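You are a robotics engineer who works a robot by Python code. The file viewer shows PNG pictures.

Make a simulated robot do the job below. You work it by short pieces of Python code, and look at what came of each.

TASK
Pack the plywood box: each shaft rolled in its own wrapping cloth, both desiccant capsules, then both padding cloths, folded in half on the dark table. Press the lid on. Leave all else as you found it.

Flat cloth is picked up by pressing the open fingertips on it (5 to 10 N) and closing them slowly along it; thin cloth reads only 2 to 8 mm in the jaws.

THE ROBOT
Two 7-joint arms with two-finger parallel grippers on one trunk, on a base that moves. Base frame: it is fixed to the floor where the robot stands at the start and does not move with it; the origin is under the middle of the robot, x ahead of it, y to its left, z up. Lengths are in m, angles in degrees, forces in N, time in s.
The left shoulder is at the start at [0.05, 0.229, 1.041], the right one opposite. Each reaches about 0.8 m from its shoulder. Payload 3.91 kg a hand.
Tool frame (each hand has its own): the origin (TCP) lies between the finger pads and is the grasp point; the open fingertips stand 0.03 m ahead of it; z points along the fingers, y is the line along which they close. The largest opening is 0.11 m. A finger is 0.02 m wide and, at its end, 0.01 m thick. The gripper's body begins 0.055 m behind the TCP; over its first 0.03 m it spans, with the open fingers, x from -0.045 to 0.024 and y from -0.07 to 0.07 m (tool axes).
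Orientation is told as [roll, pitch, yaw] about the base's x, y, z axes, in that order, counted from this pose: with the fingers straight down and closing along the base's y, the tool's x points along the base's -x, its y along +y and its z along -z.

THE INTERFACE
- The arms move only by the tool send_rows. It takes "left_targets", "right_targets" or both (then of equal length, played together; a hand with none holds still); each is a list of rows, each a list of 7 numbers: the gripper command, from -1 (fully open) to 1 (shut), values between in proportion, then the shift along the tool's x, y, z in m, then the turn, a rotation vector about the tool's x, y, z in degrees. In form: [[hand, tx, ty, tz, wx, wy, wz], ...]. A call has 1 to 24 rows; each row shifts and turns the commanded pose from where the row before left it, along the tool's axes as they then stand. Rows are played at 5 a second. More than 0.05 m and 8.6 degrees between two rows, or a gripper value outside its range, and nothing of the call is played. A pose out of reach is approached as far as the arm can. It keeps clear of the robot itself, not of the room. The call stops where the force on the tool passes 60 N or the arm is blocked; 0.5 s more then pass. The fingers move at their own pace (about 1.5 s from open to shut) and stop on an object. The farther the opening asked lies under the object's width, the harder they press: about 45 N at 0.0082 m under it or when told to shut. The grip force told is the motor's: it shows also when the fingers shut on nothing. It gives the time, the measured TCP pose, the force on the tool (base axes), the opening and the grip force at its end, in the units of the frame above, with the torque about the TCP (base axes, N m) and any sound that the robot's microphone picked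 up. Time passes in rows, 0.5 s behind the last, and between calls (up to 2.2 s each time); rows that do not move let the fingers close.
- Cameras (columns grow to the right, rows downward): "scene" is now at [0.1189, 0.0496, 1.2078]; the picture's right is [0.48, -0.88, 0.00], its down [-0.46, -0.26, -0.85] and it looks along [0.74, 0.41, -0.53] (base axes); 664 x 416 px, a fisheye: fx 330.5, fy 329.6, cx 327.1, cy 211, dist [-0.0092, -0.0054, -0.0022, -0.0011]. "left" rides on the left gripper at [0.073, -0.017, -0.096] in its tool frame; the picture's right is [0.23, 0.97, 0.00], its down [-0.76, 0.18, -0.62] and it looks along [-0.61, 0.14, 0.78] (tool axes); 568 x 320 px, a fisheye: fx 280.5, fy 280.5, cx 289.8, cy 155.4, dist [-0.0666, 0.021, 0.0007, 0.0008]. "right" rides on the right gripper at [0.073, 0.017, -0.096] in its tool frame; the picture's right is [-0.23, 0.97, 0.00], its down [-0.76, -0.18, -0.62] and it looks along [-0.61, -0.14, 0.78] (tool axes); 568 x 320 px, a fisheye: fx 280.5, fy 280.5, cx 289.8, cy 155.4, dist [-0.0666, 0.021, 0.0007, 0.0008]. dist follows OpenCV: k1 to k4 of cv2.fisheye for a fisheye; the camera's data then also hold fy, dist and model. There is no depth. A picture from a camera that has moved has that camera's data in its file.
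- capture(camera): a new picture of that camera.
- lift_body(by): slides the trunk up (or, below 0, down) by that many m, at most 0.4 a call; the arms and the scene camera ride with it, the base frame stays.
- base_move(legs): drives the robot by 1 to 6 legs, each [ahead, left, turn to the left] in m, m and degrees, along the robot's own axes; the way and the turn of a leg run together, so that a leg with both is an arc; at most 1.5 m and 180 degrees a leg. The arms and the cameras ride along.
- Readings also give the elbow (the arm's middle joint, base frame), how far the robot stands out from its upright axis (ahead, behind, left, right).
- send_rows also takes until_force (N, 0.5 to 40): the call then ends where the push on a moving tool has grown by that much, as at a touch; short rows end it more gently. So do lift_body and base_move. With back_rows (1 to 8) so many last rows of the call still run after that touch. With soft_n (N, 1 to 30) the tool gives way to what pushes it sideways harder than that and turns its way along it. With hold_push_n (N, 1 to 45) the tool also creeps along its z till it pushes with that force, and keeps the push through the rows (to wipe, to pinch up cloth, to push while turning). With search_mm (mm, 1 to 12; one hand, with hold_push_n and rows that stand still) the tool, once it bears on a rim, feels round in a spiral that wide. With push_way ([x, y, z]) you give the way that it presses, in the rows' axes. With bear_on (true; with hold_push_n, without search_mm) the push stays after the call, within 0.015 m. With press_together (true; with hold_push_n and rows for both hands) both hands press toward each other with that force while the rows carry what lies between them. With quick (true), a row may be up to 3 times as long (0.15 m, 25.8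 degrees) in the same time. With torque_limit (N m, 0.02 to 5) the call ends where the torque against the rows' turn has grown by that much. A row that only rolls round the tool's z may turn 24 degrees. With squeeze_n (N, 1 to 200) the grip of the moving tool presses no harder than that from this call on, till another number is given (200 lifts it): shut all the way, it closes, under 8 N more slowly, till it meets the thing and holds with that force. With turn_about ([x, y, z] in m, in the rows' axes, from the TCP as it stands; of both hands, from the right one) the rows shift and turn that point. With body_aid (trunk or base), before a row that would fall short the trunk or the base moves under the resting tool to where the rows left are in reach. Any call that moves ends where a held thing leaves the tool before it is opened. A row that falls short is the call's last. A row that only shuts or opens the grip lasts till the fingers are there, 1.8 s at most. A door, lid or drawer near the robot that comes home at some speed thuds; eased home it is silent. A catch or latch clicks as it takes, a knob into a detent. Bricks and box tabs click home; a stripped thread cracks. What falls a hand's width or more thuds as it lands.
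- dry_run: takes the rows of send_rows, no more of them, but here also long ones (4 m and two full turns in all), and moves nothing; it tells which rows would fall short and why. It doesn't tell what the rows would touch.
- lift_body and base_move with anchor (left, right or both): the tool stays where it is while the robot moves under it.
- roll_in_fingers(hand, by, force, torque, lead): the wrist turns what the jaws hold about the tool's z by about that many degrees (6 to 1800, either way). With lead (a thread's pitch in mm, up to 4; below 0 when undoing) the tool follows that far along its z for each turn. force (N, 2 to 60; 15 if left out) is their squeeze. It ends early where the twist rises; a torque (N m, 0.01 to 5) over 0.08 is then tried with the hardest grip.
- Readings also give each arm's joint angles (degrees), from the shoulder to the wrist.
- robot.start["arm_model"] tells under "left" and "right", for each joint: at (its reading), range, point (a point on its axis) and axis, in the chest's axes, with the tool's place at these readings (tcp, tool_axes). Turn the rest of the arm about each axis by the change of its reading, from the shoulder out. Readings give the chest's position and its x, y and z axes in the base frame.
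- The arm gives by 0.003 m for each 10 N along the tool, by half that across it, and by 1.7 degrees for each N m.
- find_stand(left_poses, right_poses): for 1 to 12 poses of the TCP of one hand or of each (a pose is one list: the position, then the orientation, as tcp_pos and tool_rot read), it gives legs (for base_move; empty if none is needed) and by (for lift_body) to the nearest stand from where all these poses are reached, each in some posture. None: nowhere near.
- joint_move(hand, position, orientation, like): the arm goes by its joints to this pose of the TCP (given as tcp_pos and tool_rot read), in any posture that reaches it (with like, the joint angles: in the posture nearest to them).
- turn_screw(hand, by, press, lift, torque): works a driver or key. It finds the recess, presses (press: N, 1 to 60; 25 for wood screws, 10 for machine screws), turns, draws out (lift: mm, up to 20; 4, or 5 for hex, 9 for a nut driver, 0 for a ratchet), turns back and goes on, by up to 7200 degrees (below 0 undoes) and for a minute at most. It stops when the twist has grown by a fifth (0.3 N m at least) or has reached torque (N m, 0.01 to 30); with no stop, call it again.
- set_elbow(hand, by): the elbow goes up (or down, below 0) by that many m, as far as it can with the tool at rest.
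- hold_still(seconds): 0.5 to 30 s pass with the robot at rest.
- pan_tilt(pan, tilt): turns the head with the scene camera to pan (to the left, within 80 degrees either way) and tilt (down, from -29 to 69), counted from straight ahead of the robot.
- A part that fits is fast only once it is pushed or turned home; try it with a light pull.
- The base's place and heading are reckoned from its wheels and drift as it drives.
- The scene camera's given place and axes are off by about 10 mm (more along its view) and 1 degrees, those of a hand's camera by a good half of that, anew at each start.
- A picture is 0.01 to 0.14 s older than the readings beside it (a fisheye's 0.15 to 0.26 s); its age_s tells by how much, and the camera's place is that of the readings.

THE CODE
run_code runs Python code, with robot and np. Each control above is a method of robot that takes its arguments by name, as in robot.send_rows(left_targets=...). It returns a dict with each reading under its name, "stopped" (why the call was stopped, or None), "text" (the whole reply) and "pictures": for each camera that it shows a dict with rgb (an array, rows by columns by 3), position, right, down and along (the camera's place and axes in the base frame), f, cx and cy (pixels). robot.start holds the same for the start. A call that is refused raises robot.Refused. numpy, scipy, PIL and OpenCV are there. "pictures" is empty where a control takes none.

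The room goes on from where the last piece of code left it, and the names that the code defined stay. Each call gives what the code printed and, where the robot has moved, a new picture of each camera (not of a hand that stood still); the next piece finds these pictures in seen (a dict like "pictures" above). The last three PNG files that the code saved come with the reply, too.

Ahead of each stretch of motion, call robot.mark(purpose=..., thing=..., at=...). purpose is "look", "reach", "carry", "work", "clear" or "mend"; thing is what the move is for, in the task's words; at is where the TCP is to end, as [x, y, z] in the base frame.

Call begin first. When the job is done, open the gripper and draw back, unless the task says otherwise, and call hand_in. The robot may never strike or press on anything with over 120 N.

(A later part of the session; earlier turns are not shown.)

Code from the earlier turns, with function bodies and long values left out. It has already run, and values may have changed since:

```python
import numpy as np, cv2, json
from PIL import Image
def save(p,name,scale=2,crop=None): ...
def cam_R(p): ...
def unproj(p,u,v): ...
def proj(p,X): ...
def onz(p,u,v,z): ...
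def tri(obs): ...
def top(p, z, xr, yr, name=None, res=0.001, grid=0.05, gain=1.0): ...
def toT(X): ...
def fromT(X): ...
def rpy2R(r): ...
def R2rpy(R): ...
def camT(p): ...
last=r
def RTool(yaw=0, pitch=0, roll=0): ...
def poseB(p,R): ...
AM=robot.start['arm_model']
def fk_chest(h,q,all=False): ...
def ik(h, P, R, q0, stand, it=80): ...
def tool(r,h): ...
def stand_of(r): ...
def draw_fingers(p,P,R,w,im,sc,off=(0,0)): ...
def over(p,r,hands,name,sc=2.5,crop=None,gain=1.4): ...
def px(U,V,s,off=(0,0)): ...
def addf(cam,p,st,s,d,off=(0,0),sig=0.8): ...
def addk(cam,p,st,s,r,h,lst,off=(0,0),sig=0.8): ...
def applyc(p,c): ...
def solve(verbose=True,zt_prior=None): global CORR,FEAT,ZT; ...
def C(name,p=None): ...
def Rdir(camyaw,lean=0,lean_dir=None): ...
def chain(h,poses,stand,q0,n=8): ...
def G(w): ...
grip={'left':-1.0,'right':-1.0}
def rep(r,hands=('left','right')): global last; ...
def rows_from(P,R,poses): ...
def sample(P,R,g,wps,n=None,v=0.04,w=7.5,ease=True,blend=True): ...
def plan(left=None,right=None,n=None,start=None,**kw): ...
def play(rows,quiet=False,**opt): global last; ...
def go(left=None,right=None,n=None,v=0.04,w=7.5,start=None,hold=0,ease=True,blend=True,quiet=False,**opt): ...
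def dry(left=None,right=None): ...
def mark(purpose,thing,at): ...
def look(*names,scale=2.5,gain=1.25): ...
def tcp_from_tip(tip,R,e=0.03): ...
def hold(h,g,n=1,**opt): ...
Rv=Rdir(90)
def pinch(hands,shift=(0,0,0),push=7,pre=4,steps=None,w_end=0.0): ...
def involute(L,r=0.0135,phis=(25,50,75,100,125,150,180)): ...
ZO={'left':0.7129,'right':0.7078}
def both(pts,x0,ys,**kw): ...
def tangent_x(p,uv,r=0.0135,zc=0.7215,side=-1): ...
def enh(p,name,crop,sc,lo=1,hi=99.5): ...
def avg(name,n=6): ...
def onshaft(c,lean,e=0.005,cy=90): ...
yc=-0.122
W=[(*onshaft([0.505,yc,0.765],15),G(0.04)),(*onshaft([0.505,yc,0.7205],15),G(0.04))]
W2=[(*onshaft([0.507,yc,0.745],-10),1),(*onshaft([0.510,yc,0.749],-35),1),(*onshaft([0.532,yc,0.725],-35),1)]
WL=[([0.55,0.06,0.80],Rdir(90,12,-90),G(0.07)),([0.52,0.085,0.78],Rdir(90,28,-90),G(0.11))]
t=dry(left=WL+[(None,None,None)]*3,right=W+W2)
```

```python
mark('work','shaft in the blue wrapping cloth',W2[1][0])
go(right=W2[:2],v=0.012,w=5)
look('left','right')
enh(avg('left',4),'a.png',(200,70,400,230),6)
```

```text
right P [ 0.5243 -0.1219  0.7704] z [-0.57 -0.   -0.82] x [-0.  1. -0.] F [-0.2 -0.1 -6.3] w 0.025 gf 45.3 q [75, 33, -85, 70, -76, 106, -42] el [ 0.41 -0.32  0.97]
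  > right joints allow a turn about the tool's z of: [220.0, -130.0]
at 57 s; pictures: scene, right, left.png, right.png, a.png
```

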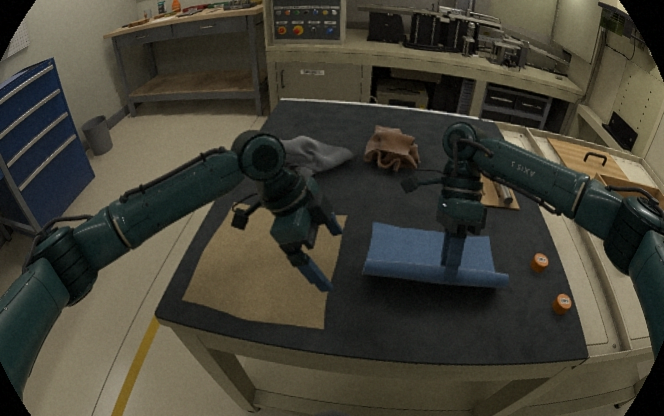

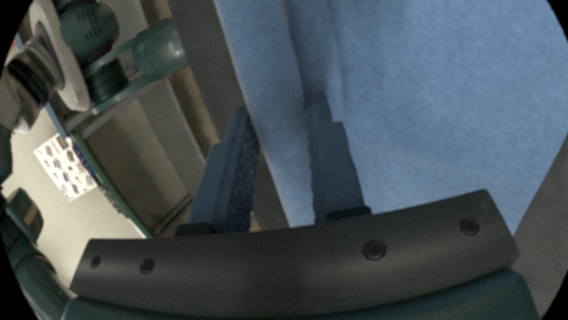

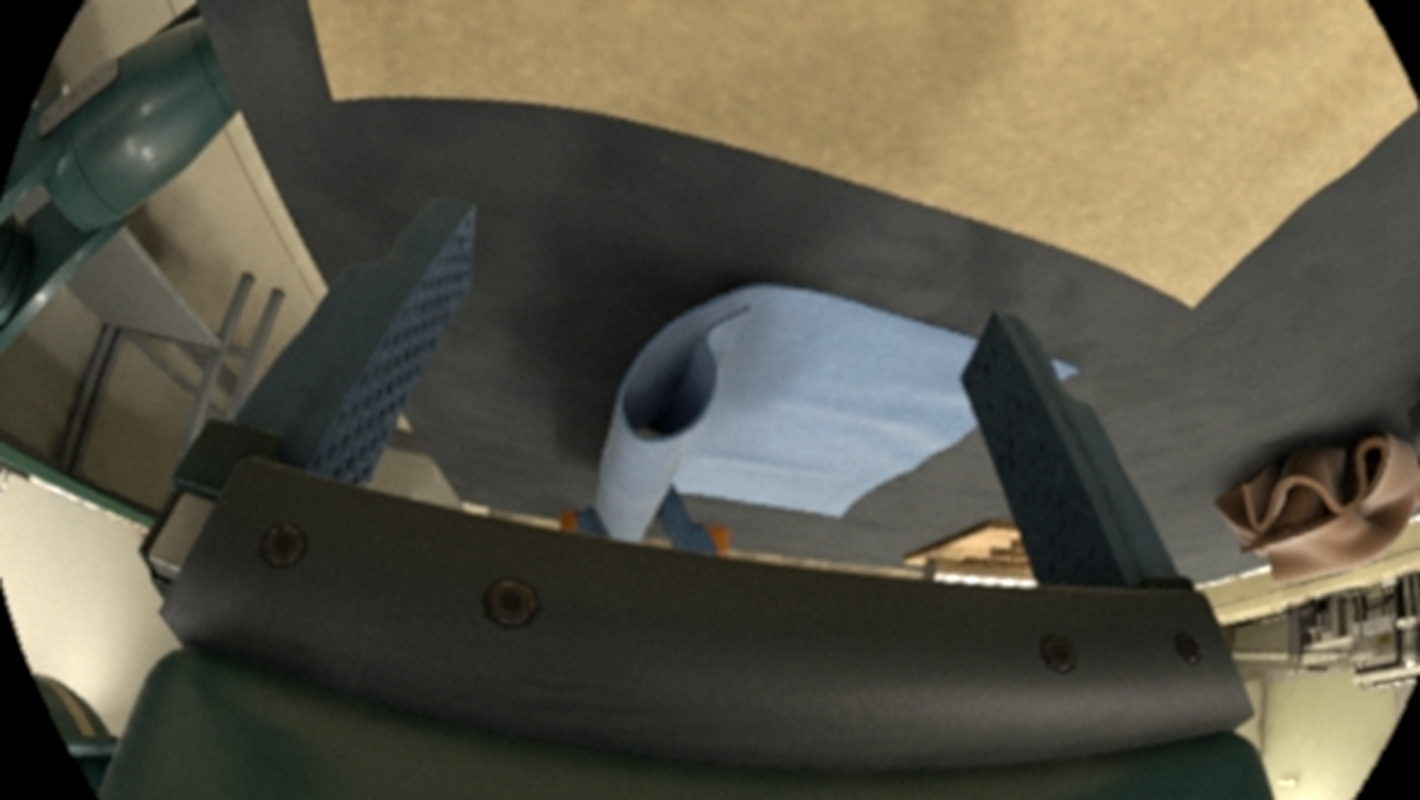

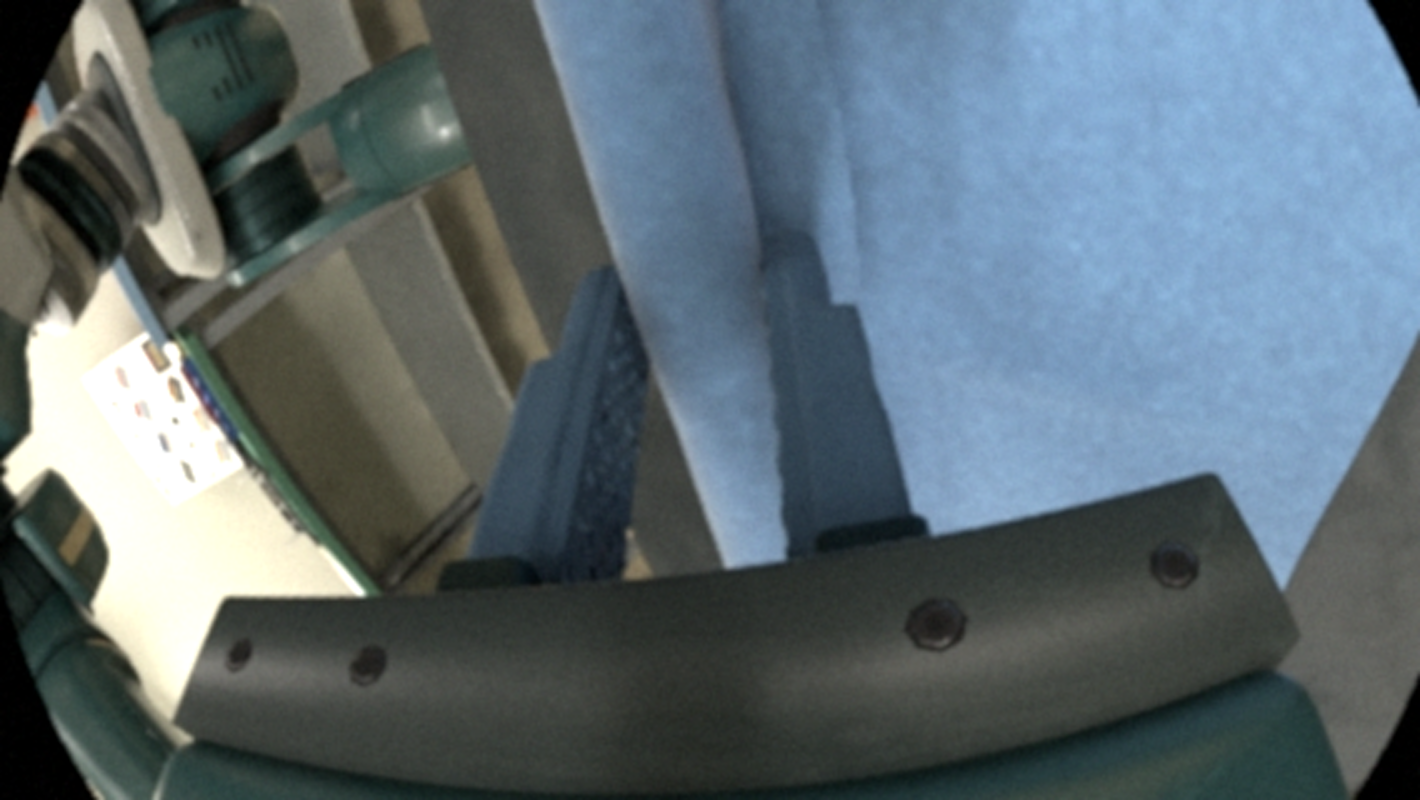

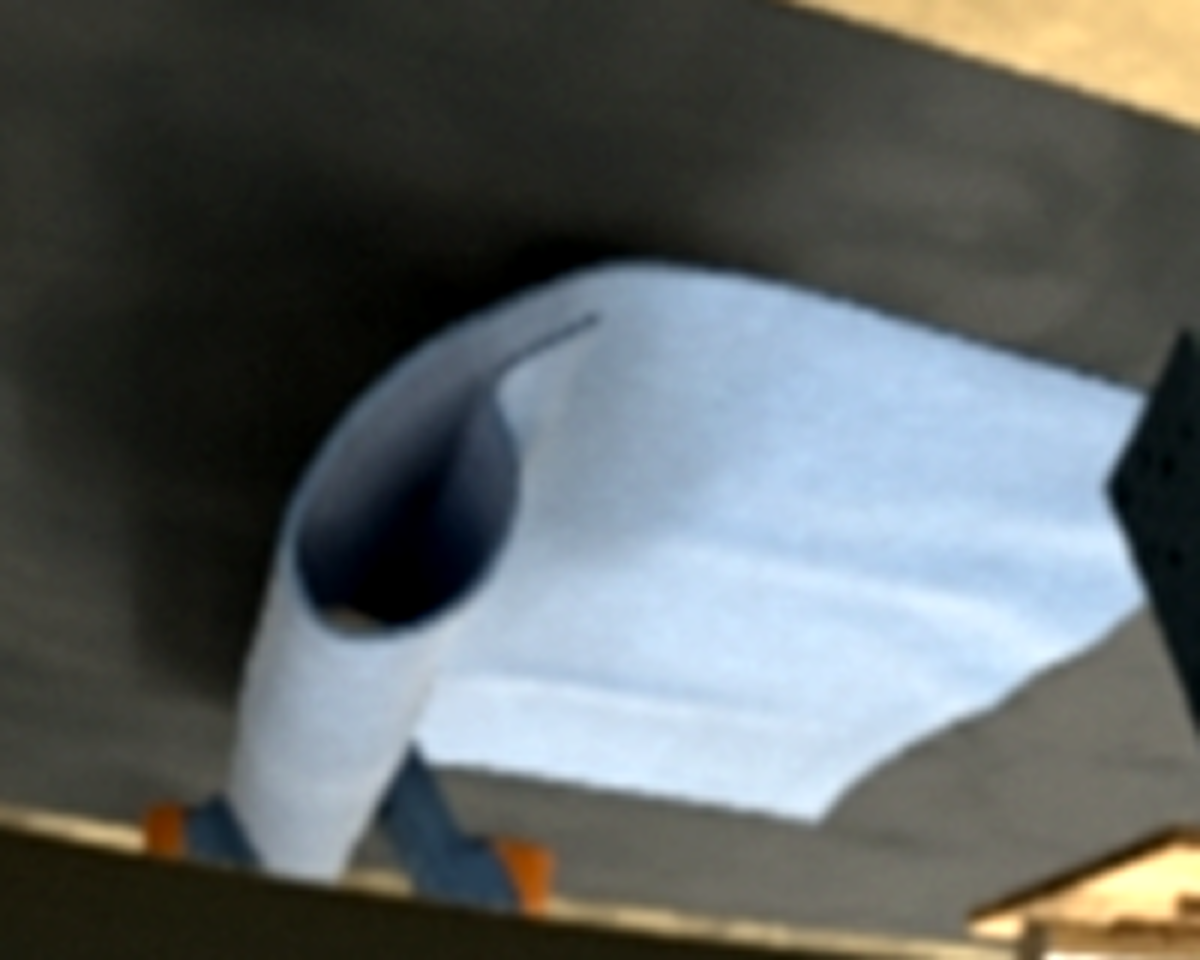

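```python
def side(p,y,xr,zr,name,res=0.00015,grid=0.01):
    xs=np.arange(xr[0],xr[1],res); zs=np.arange(zr[1],zr[0],-res)
    Z,X=np.meshgrid(zs,xs,indexing='ij')
    uv=proj(p,np.stack([X,np.full_like(X,y),Z],-1)).astype(np.float32)
    im=cv2.remap(p['rgb'],uv[...,0],uv[...,1],cv2.INTER_CUBIC).astype(float)
    a,b=np.percentile(im,1),np.percentile(im,99.5); im=(np.clip((im-a)/(b-a),0,1)*255).astype(np.uint8); ov=im.copy()
    for x in np.arange(np.ceil(xr[0]/grid)*grid,xr[1],grid):
        c=int(round((x-xr[0])/res)); cv2.line(ov,(c,0),(c,im.shape[0]),(0,255,0),1); cv2.putText(im,'%.2f'%x,(c+2,12),0,0.4,(255,255,0),1)
    for z in np.arange(np.ceil(zr[0]/grid)*grid,zr[1],grid):
        r=int(round((zr[1]-z)/res)); cv2.line(ov,(0,r),(im.shape[1],r),(0,255,0),1); cv2.putText(im,'%.2f'%z,(2,r-2),0,0.4,(255,255,0),1)
    Image.fromarray(cv2.addWeighted(im,0.75,ov,0.25,0)).save(name)
side(C('left'),0.016,(0.47,0.62),(0.69,0.78),'a.png')
```

```text
at 57 s; pictures: a.png
```

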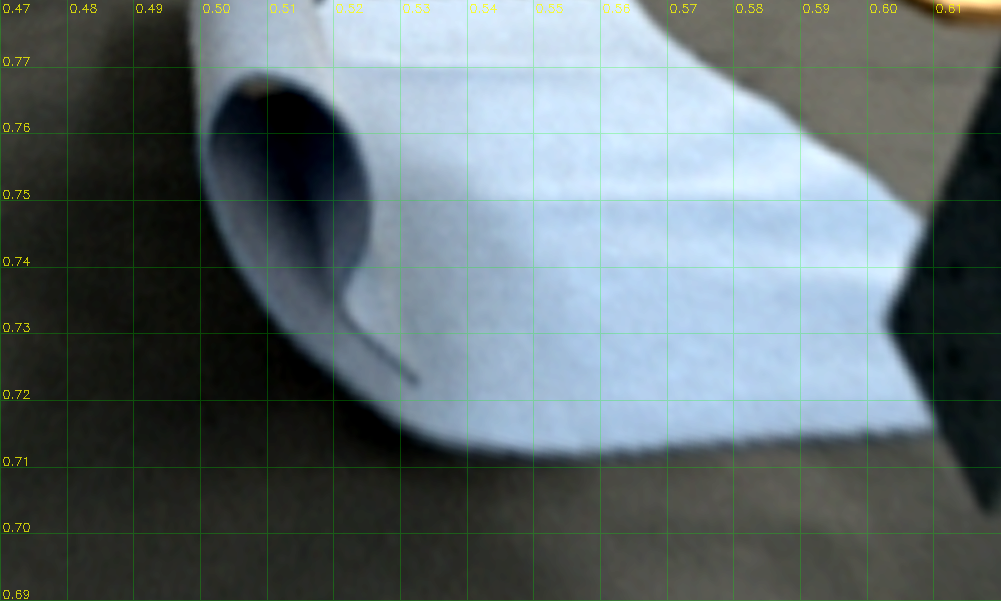

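```python
mark('work','shaft in the blue wrapping cloth',onshaft([0.521,yc,0.725],-35)[0])
go(right=[(*onshaft([0.513,yc,0.738],-40),1),(*onshaft([0.519,yc,0.731],-37),1)],v=0.006,w=4,quiet=True)
r=go(right=[(*onshaft([0.523,yc,0.719],-33),1)],v=0.002,w=1,ease=False,until_force=5)
P,R=tool(last,'right'); print('centre',P+R[:,2]*0.025)
look('right')
side(C('left',avg('left',4)),0.016,(0.47,0.62),(0.69,0.78),'a.png')
```

```text
STOPPED: stopped in row 5 (right hand): the force on the tool changed by as much as was asked; the commanded pose now lies on the row's line, as far along as the tool got
right P [ 0.5358 -0.1222  0.745 ] z [-0.57 -0.   -0.82] x [-0.  1. -0.] F [-0.3  0.1 -5.7] w 0.025 gf 45.1 q [75, 30, -90, 63, -75, 103, -46] el [ 0.42 -0.31  0.97]
  > right joints allow a turn about the tool's z of: [220.0, -120.0]
  > stopped in row 5 (right hand): the force on the tool changed by as much as was asked; the commanded pose now lies on the row's line, as far along as the tool got
centre [ 0.5216 -0.1222  0.7244]
at 60 s; pictures: scene, right, right.png, a.png
```

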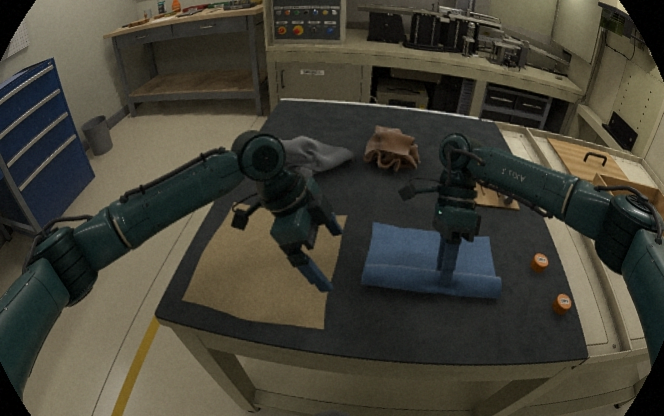

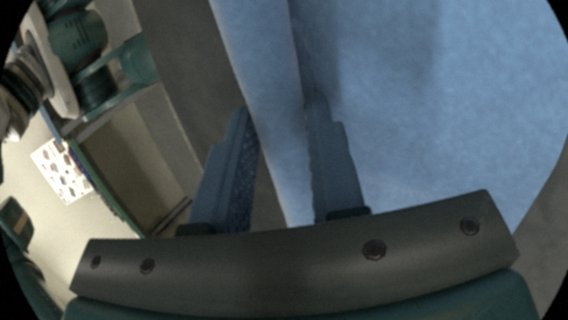

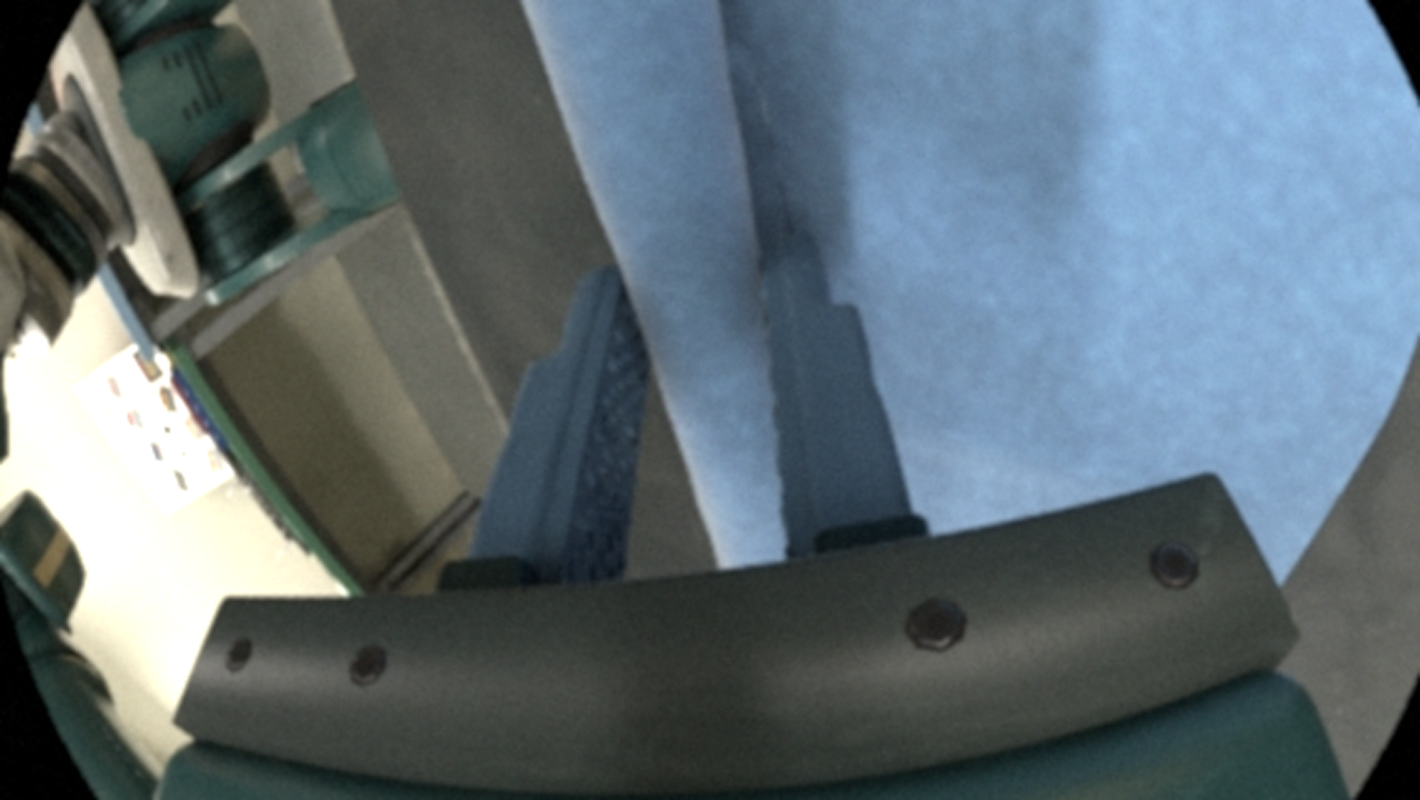

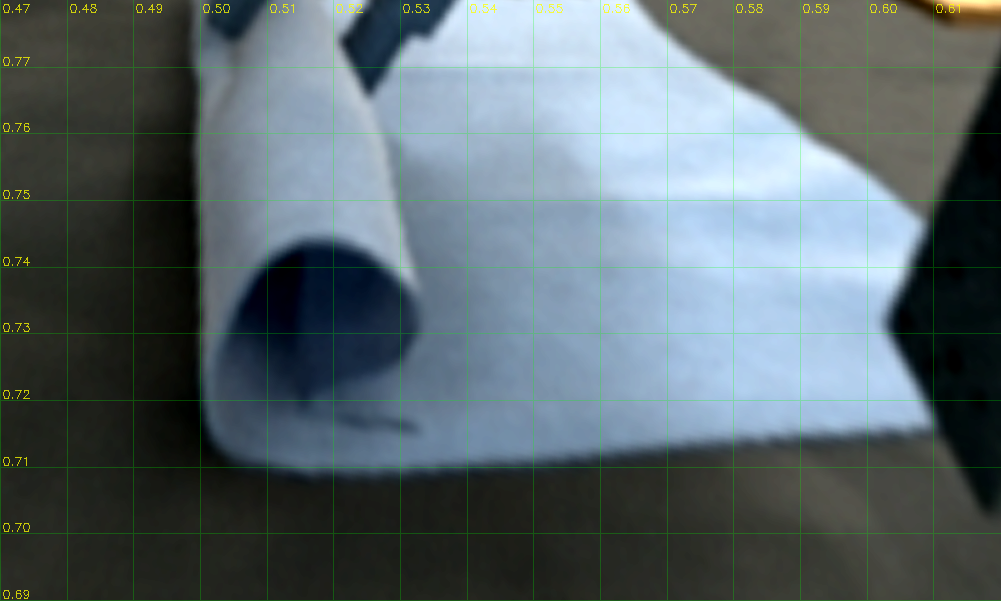

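```python
P,R=tool(last,'right')
mark('reach','top of the blue roll',[0.502,yc,0.775])
go(right=[(P-R[:,1]*0.002,R,G(0.032)),(P-R[:,1]*0.002-R[:,2]*0.004,R,G(0.034)),(P-R[:,1]*0.002-R[:,2]*0.024,R,G(0.034))],v=0.005,quiet=True)
go(right=[([0.525,yc,0.782],Rdir(90,-15,0),G(0.02)),([0.503,yc,0.776],Rv,G(0.010))],v=0.015)
look('right')
side(C('left',avg('left',4)),0.016,(0.47,0.62),(0.69,0.78),'a.png')
```

```text
right P [ 0.5033 -0.1221  0.7757] z [-0.  0. -1.] x [-0.  1.  0.] F [-0.1  0.2 -0.7] w 0.0103 gf 0.1 q [79, 48, -90, 108, -100, 84, -21] el [ 0.38 -0.39  1.  ]
  > right joints allow a turn about the tool's z of: [190.0, -150.0]
at 63 s; pictures: scene, right, right.png, a.png
```

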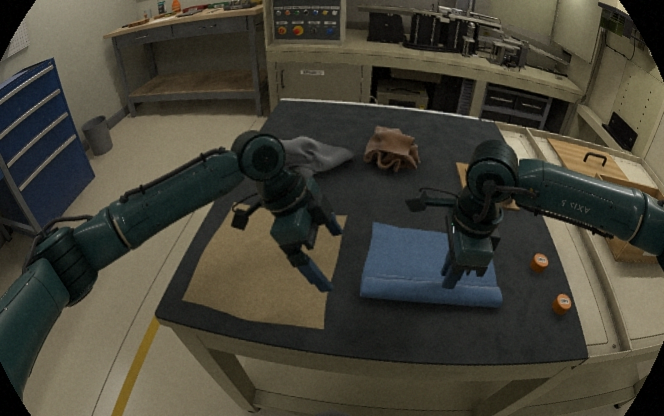

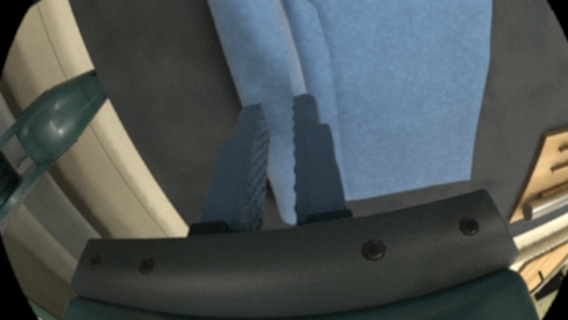

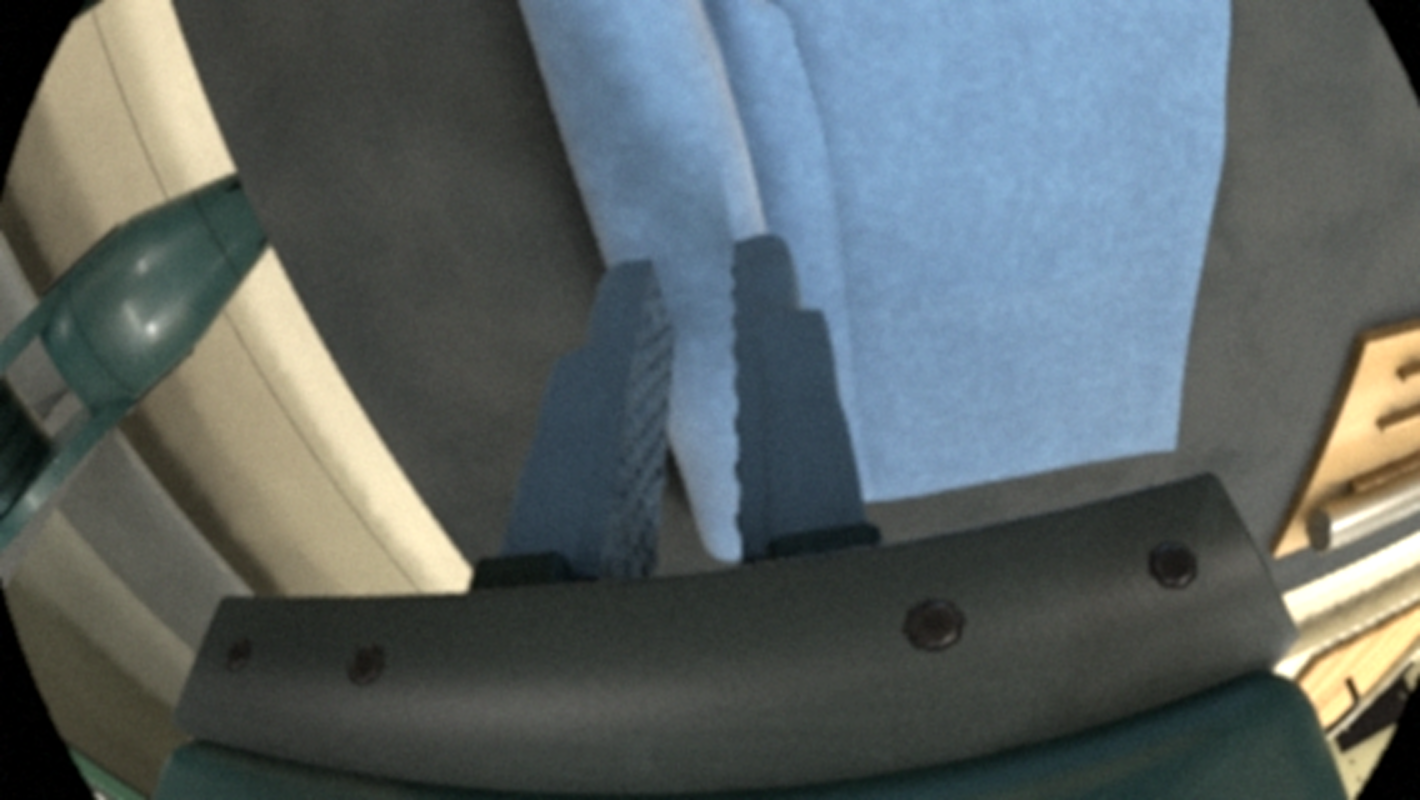

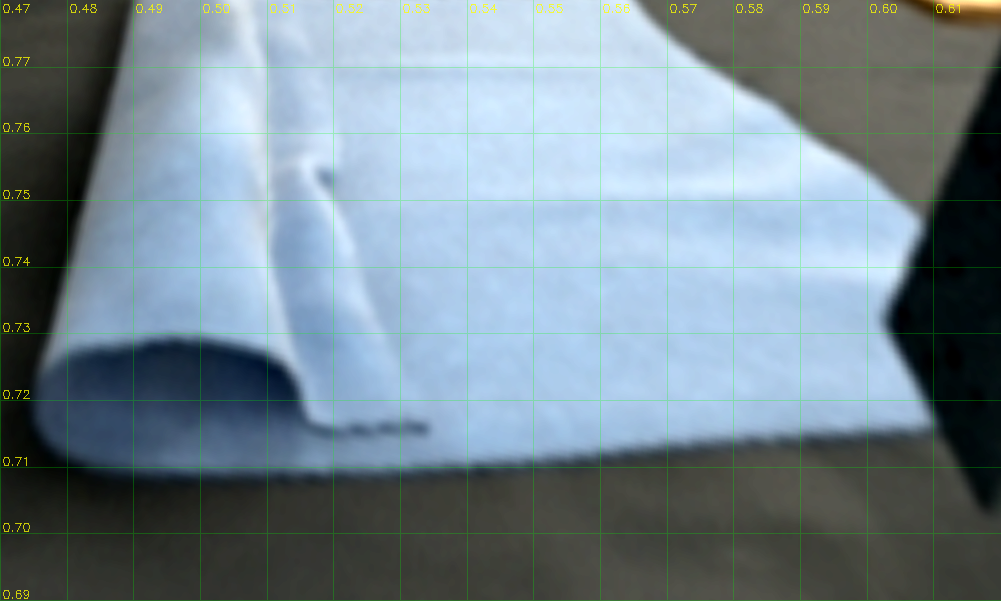

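```python
for uv in[(520,0),(600,240),(700,520)]: print('back',tangent_x(C('right'),px(*uv,2.5)))
for uv in[(702,0),(765,230)]: print('front',tangent_x(C('right'),px(*uv,2.5),side=1))
top(C('scene',avg('scene',4)),0.721,(0.42,0.72),(-0.3,0.05),'a.png',res=0.0004,grid=0.02,gain=1.6)
top(C('right',avg('right',4)),0.721,(0.42,0.72),(-0.3,0.05),'b.png',res=0.0004,grid=0.02,gain=1.3);
```

```text
back (np.float64(0.4932), np.float64(-0.057))
back (np.float64(0.4934), np.float64(-0.117))
back (np.float64(0.4929), np.float64(-0.218))
front (np.float64(0.5019), np.float64(-0.067))
front (np.float64(0.5037), np.float64(-0.123))
at 63 s; pictures: a.png, b.png
```

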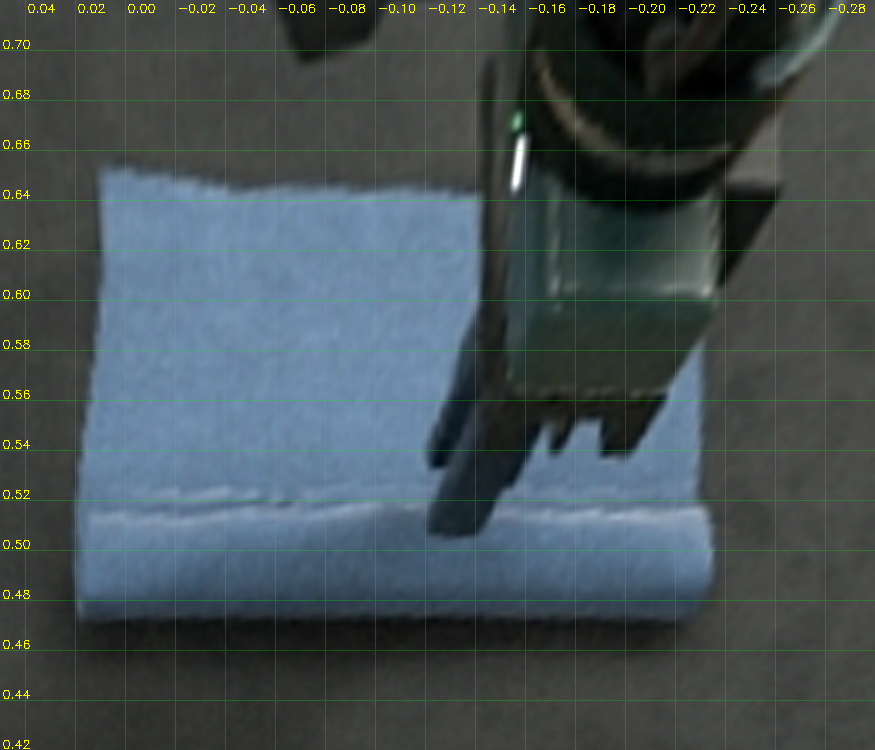

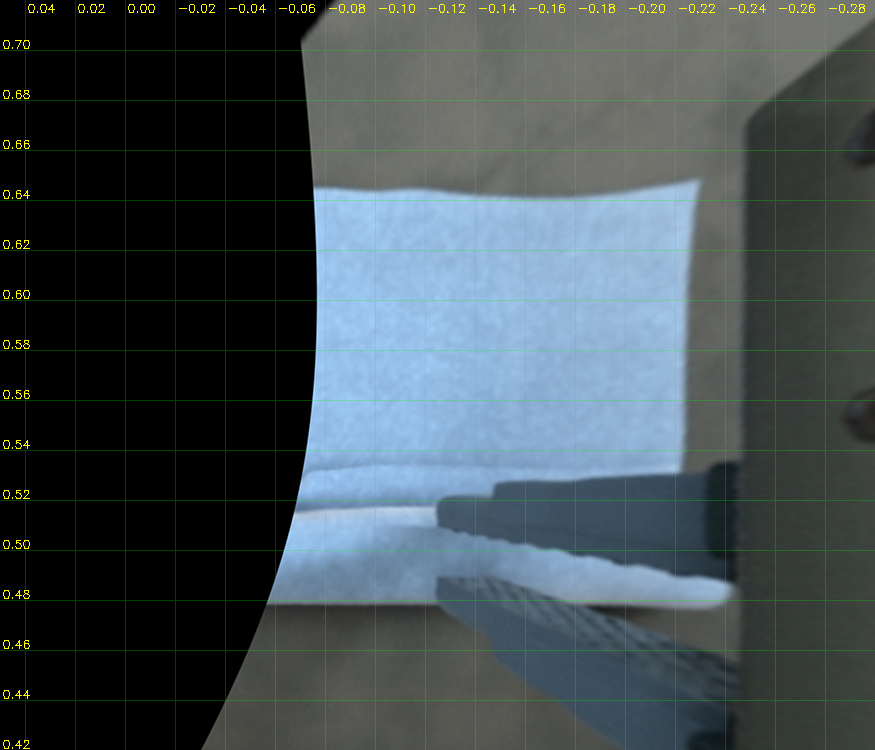

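```python
mark('work','roll the shaft in the blue wrapping cloth',[0.545,yc,0.764])
go(right=[([0.486,yc,0.774],Rv,None),([0.484,yc,0.767],Rv,None)],v=0.015,quiet=True)
def stroke(h,d,push=6,pre=4,step=0.006):
    P,R=tool(last,h); n=int(np.ceil(d/step)); s=list(map(float,R.T@[d/n,0,0]))
    return play({h:[[grip[h],0,0,0,0,0,0]]*pre+[[grip[h]]+s+[0,0,0]]*n},hold_push_n=push)
r=stroke('right',0.060)
look('right')
side(C('left',avg('left',4)),0.016,(0.47,0.62),(0.69,0.78),'a.png')
```

```text
right P [ 0.5437 -0.1223  0.759 ] z [-0.01 -0.   -1.  ] x [-0.  1. -0.] F [-0.6  0.2 -0.2] w 0.0103 gf 0.1 q [78, 44, -90, 97, -100, 83, -28] el [ 0.39 -0.38  0.99]
  > right joints allow a turn about the tool's z of: [200.0, -140.0]
at 68 s; pictures: scene, right, right.png, a.png
```

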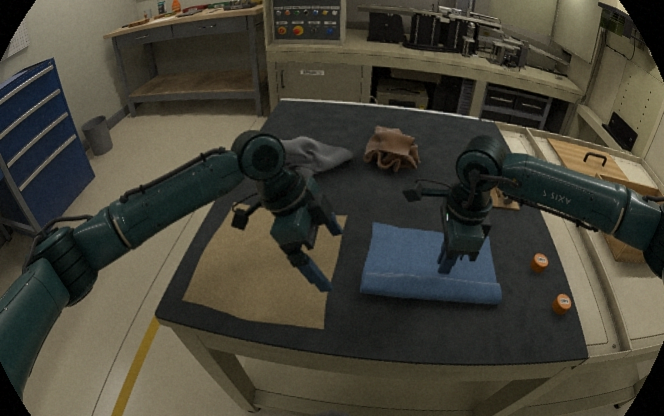

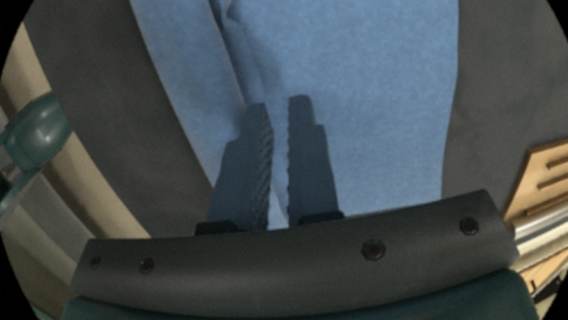

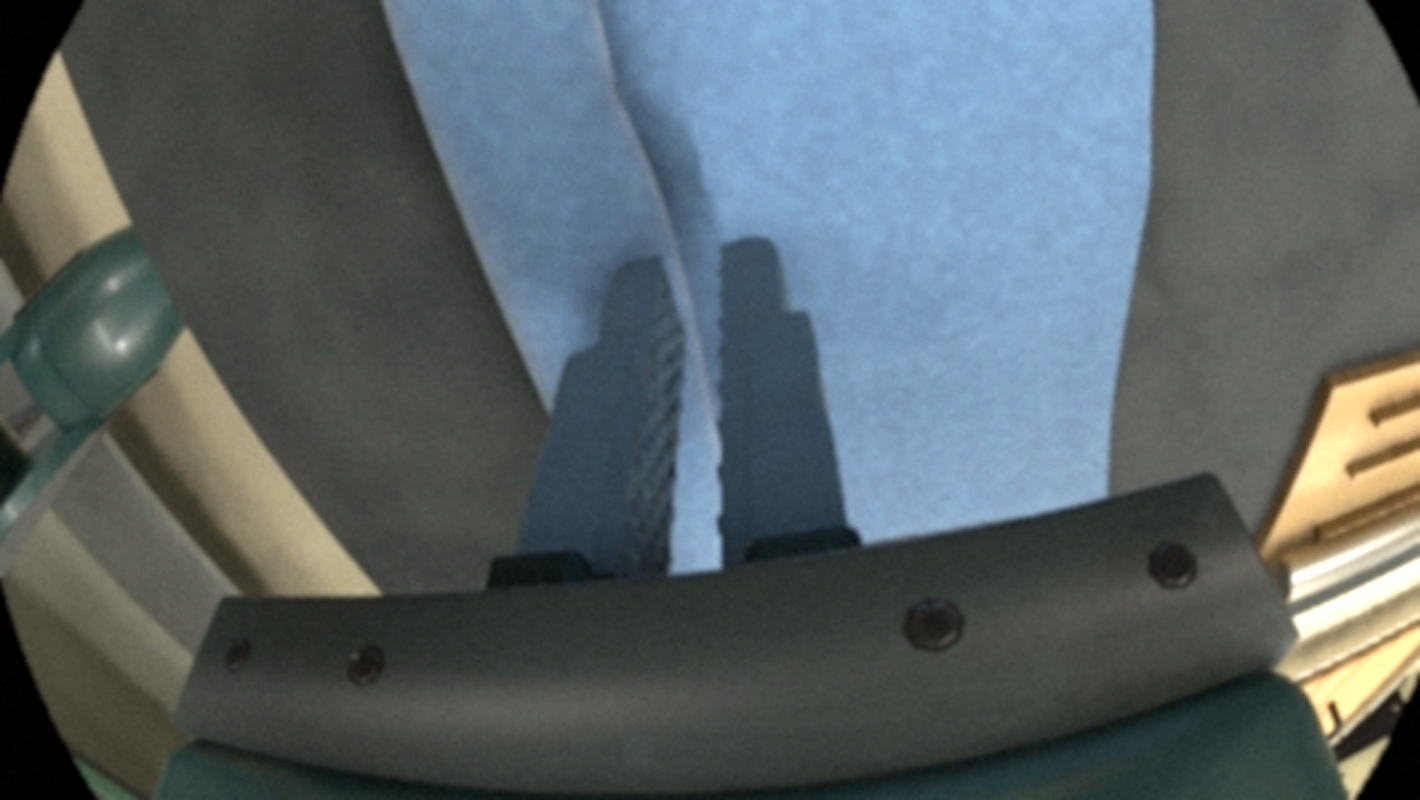

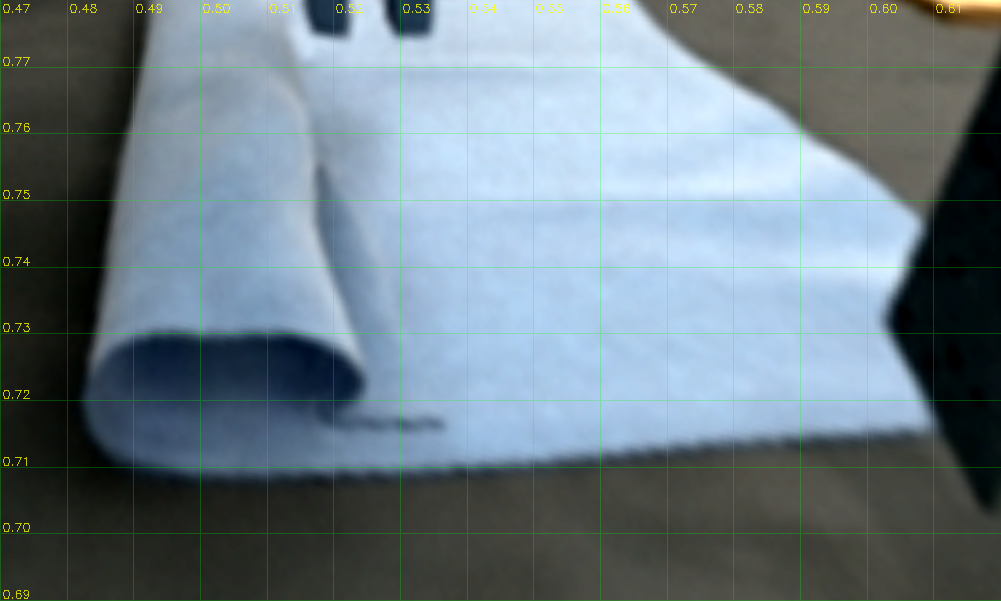

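```python
ZC=0.7078
def sidepose(cx,s,y,al=22,r=0.0137,zc=None,up=0.0):
    R=Rdir(0,90-al); zc=ZC+r-0.0007 if zc is None else zc
    contact=np.array([cx,y,zc+up])+R[:,0]*r
    return contact+R[:,0]*0.01+R[:,2]*(s-0.03),R
A=sidepose(0.50,0.0,yc,up=0.02);B=sidepose(0.68,0.055,yc)
print(A[0],B[0])
dry(right=[([0.53,yc,0.80],Rv,None),([0.5,yc,0.80],Rdir(45,35,20),None),(*A,None),(*B,None)])
st=stand_of(last)
rng=np.random.default_rng(0)
for P,R in(A,B):
    sols=[]
    for k in range(25):
        rg=np.array(AM['right']['range']); q,e,el=ik('right',P,R,rg[:,0]+rng.random(7)*(rg[:,1]-rg[:,0]),st)
        if e<1e-3 and el[2]>0.82: sols.append((round(el[2],2),q.round().tolist(),el.round(2).tolist()))
    for s in sorted(sols): print(s)
    print()
```

```text
[ 0.4811 -0.122   0.774 ] [ 0.7121 -0.122   0.7334]
DRY: right hand would fall short: row 3, 4 (row 3: joint 5 at its end (1 is at the shoulder); short by 0.021 m and 34.0 degrees; another posture of the arm reaches the last pose; with body_aid the robot looks for a place from which the rows are in reach)
(np.float64(0.89), [40.0, 51.0, -86.0, 133.0, 155.0, 90.0, 95.0], [0.3, -0.42, 0.89])
(np.float64(0.95), [66.0, 48.0, -115.0, 133.0, -17.0, -97.0, -69.0], [0.36, -0.4, 0.95])

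(np.float64(0.82), [34.0, 30.0, -48.0, 84.0, 163.0, 50.0, 70.0], [0.32, -0.33, 0.82])
(np.float64(0.99), [81.0, 33.0, -123.0, 84.0, -2.0, -57.0, -58.0], [0.42, -0.32, 0.99])
at 68 s; pictures: scene
```

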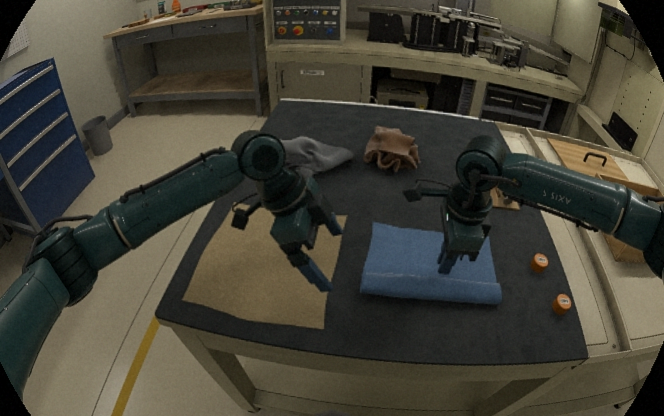

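```python
ZC=0.7125
yl=-0.108
A=sidepose(0.495,0.0,yl,up=0.02);B=sidepose(0.56,0.055,yl);B2=sidepose(0.66,0.05,yl)
WL=[([0.49,0.02,0.81],Rdir(50,25,-20),G(0.09)),(*A,G(0.06))]
WR=[([0.56,-0.15,0.81],Rv,None),([0.68,-0.26,0.84],Rdir(50,30,10),G(0.03)),([0.80,-0.307,0.80],Rdir(0,48),G(0.031))]
dry(left=WL+[(*B,None),(*B2,None)])
dry(right=WR)
```

```text
DRY: left hand would fall short: row 4 (row 4: the arm would meet the other arm; short by 0.082 m and 0.0 degrees; the last pose is in reach with the trunk moved by -0.25 m; with body_aid the robot looks for a place from which the rows are in reach)
DRY: every row is in reach
at 68 s; pictures: scene
```

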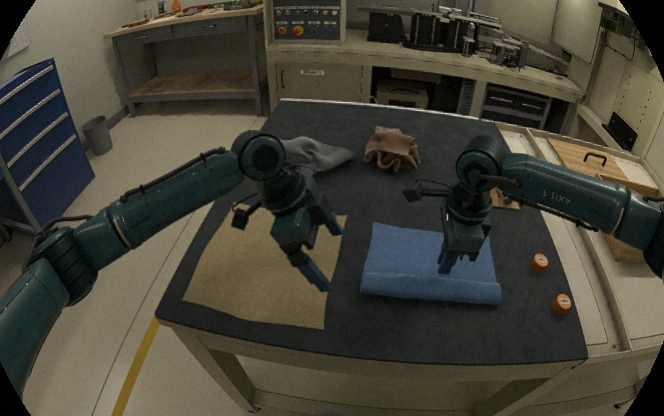

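```python
mark('reach','blue roll',A[0])
go(left=WL,right=WR)
look('scene','left','right')
```

```text
left P [ 0.4761 -0.1077  0.7792] z [ 0.93 -0.   -0.38] x [0.38 0.   0.93] F [ 0.  -0.3 -0.1] w 0.061 gf 0.1 q [78, -20, -118, 89, 14, -94, -63] el [0.35 0.16 0.97]
right P [ 0.7994 -0.3076  0.8015] z [ 0.74 -0.   -0.67] x [0.67 0.   0.74] F [-0.6 -0.1 -0.6] w 0.0314 gf 0.2 q [70, 48, -76, 60, -126, 39, 34] el [ 0.37 -0.4   0.97]
  > left joints allow a turn about the tool's z of: [110.0, -190.0]
  > right joints allow a turn about the tool's z of: [170.0, -230.0]
at 72 s; pictures: scene, right, left, scene.png, left.png, right.png
```

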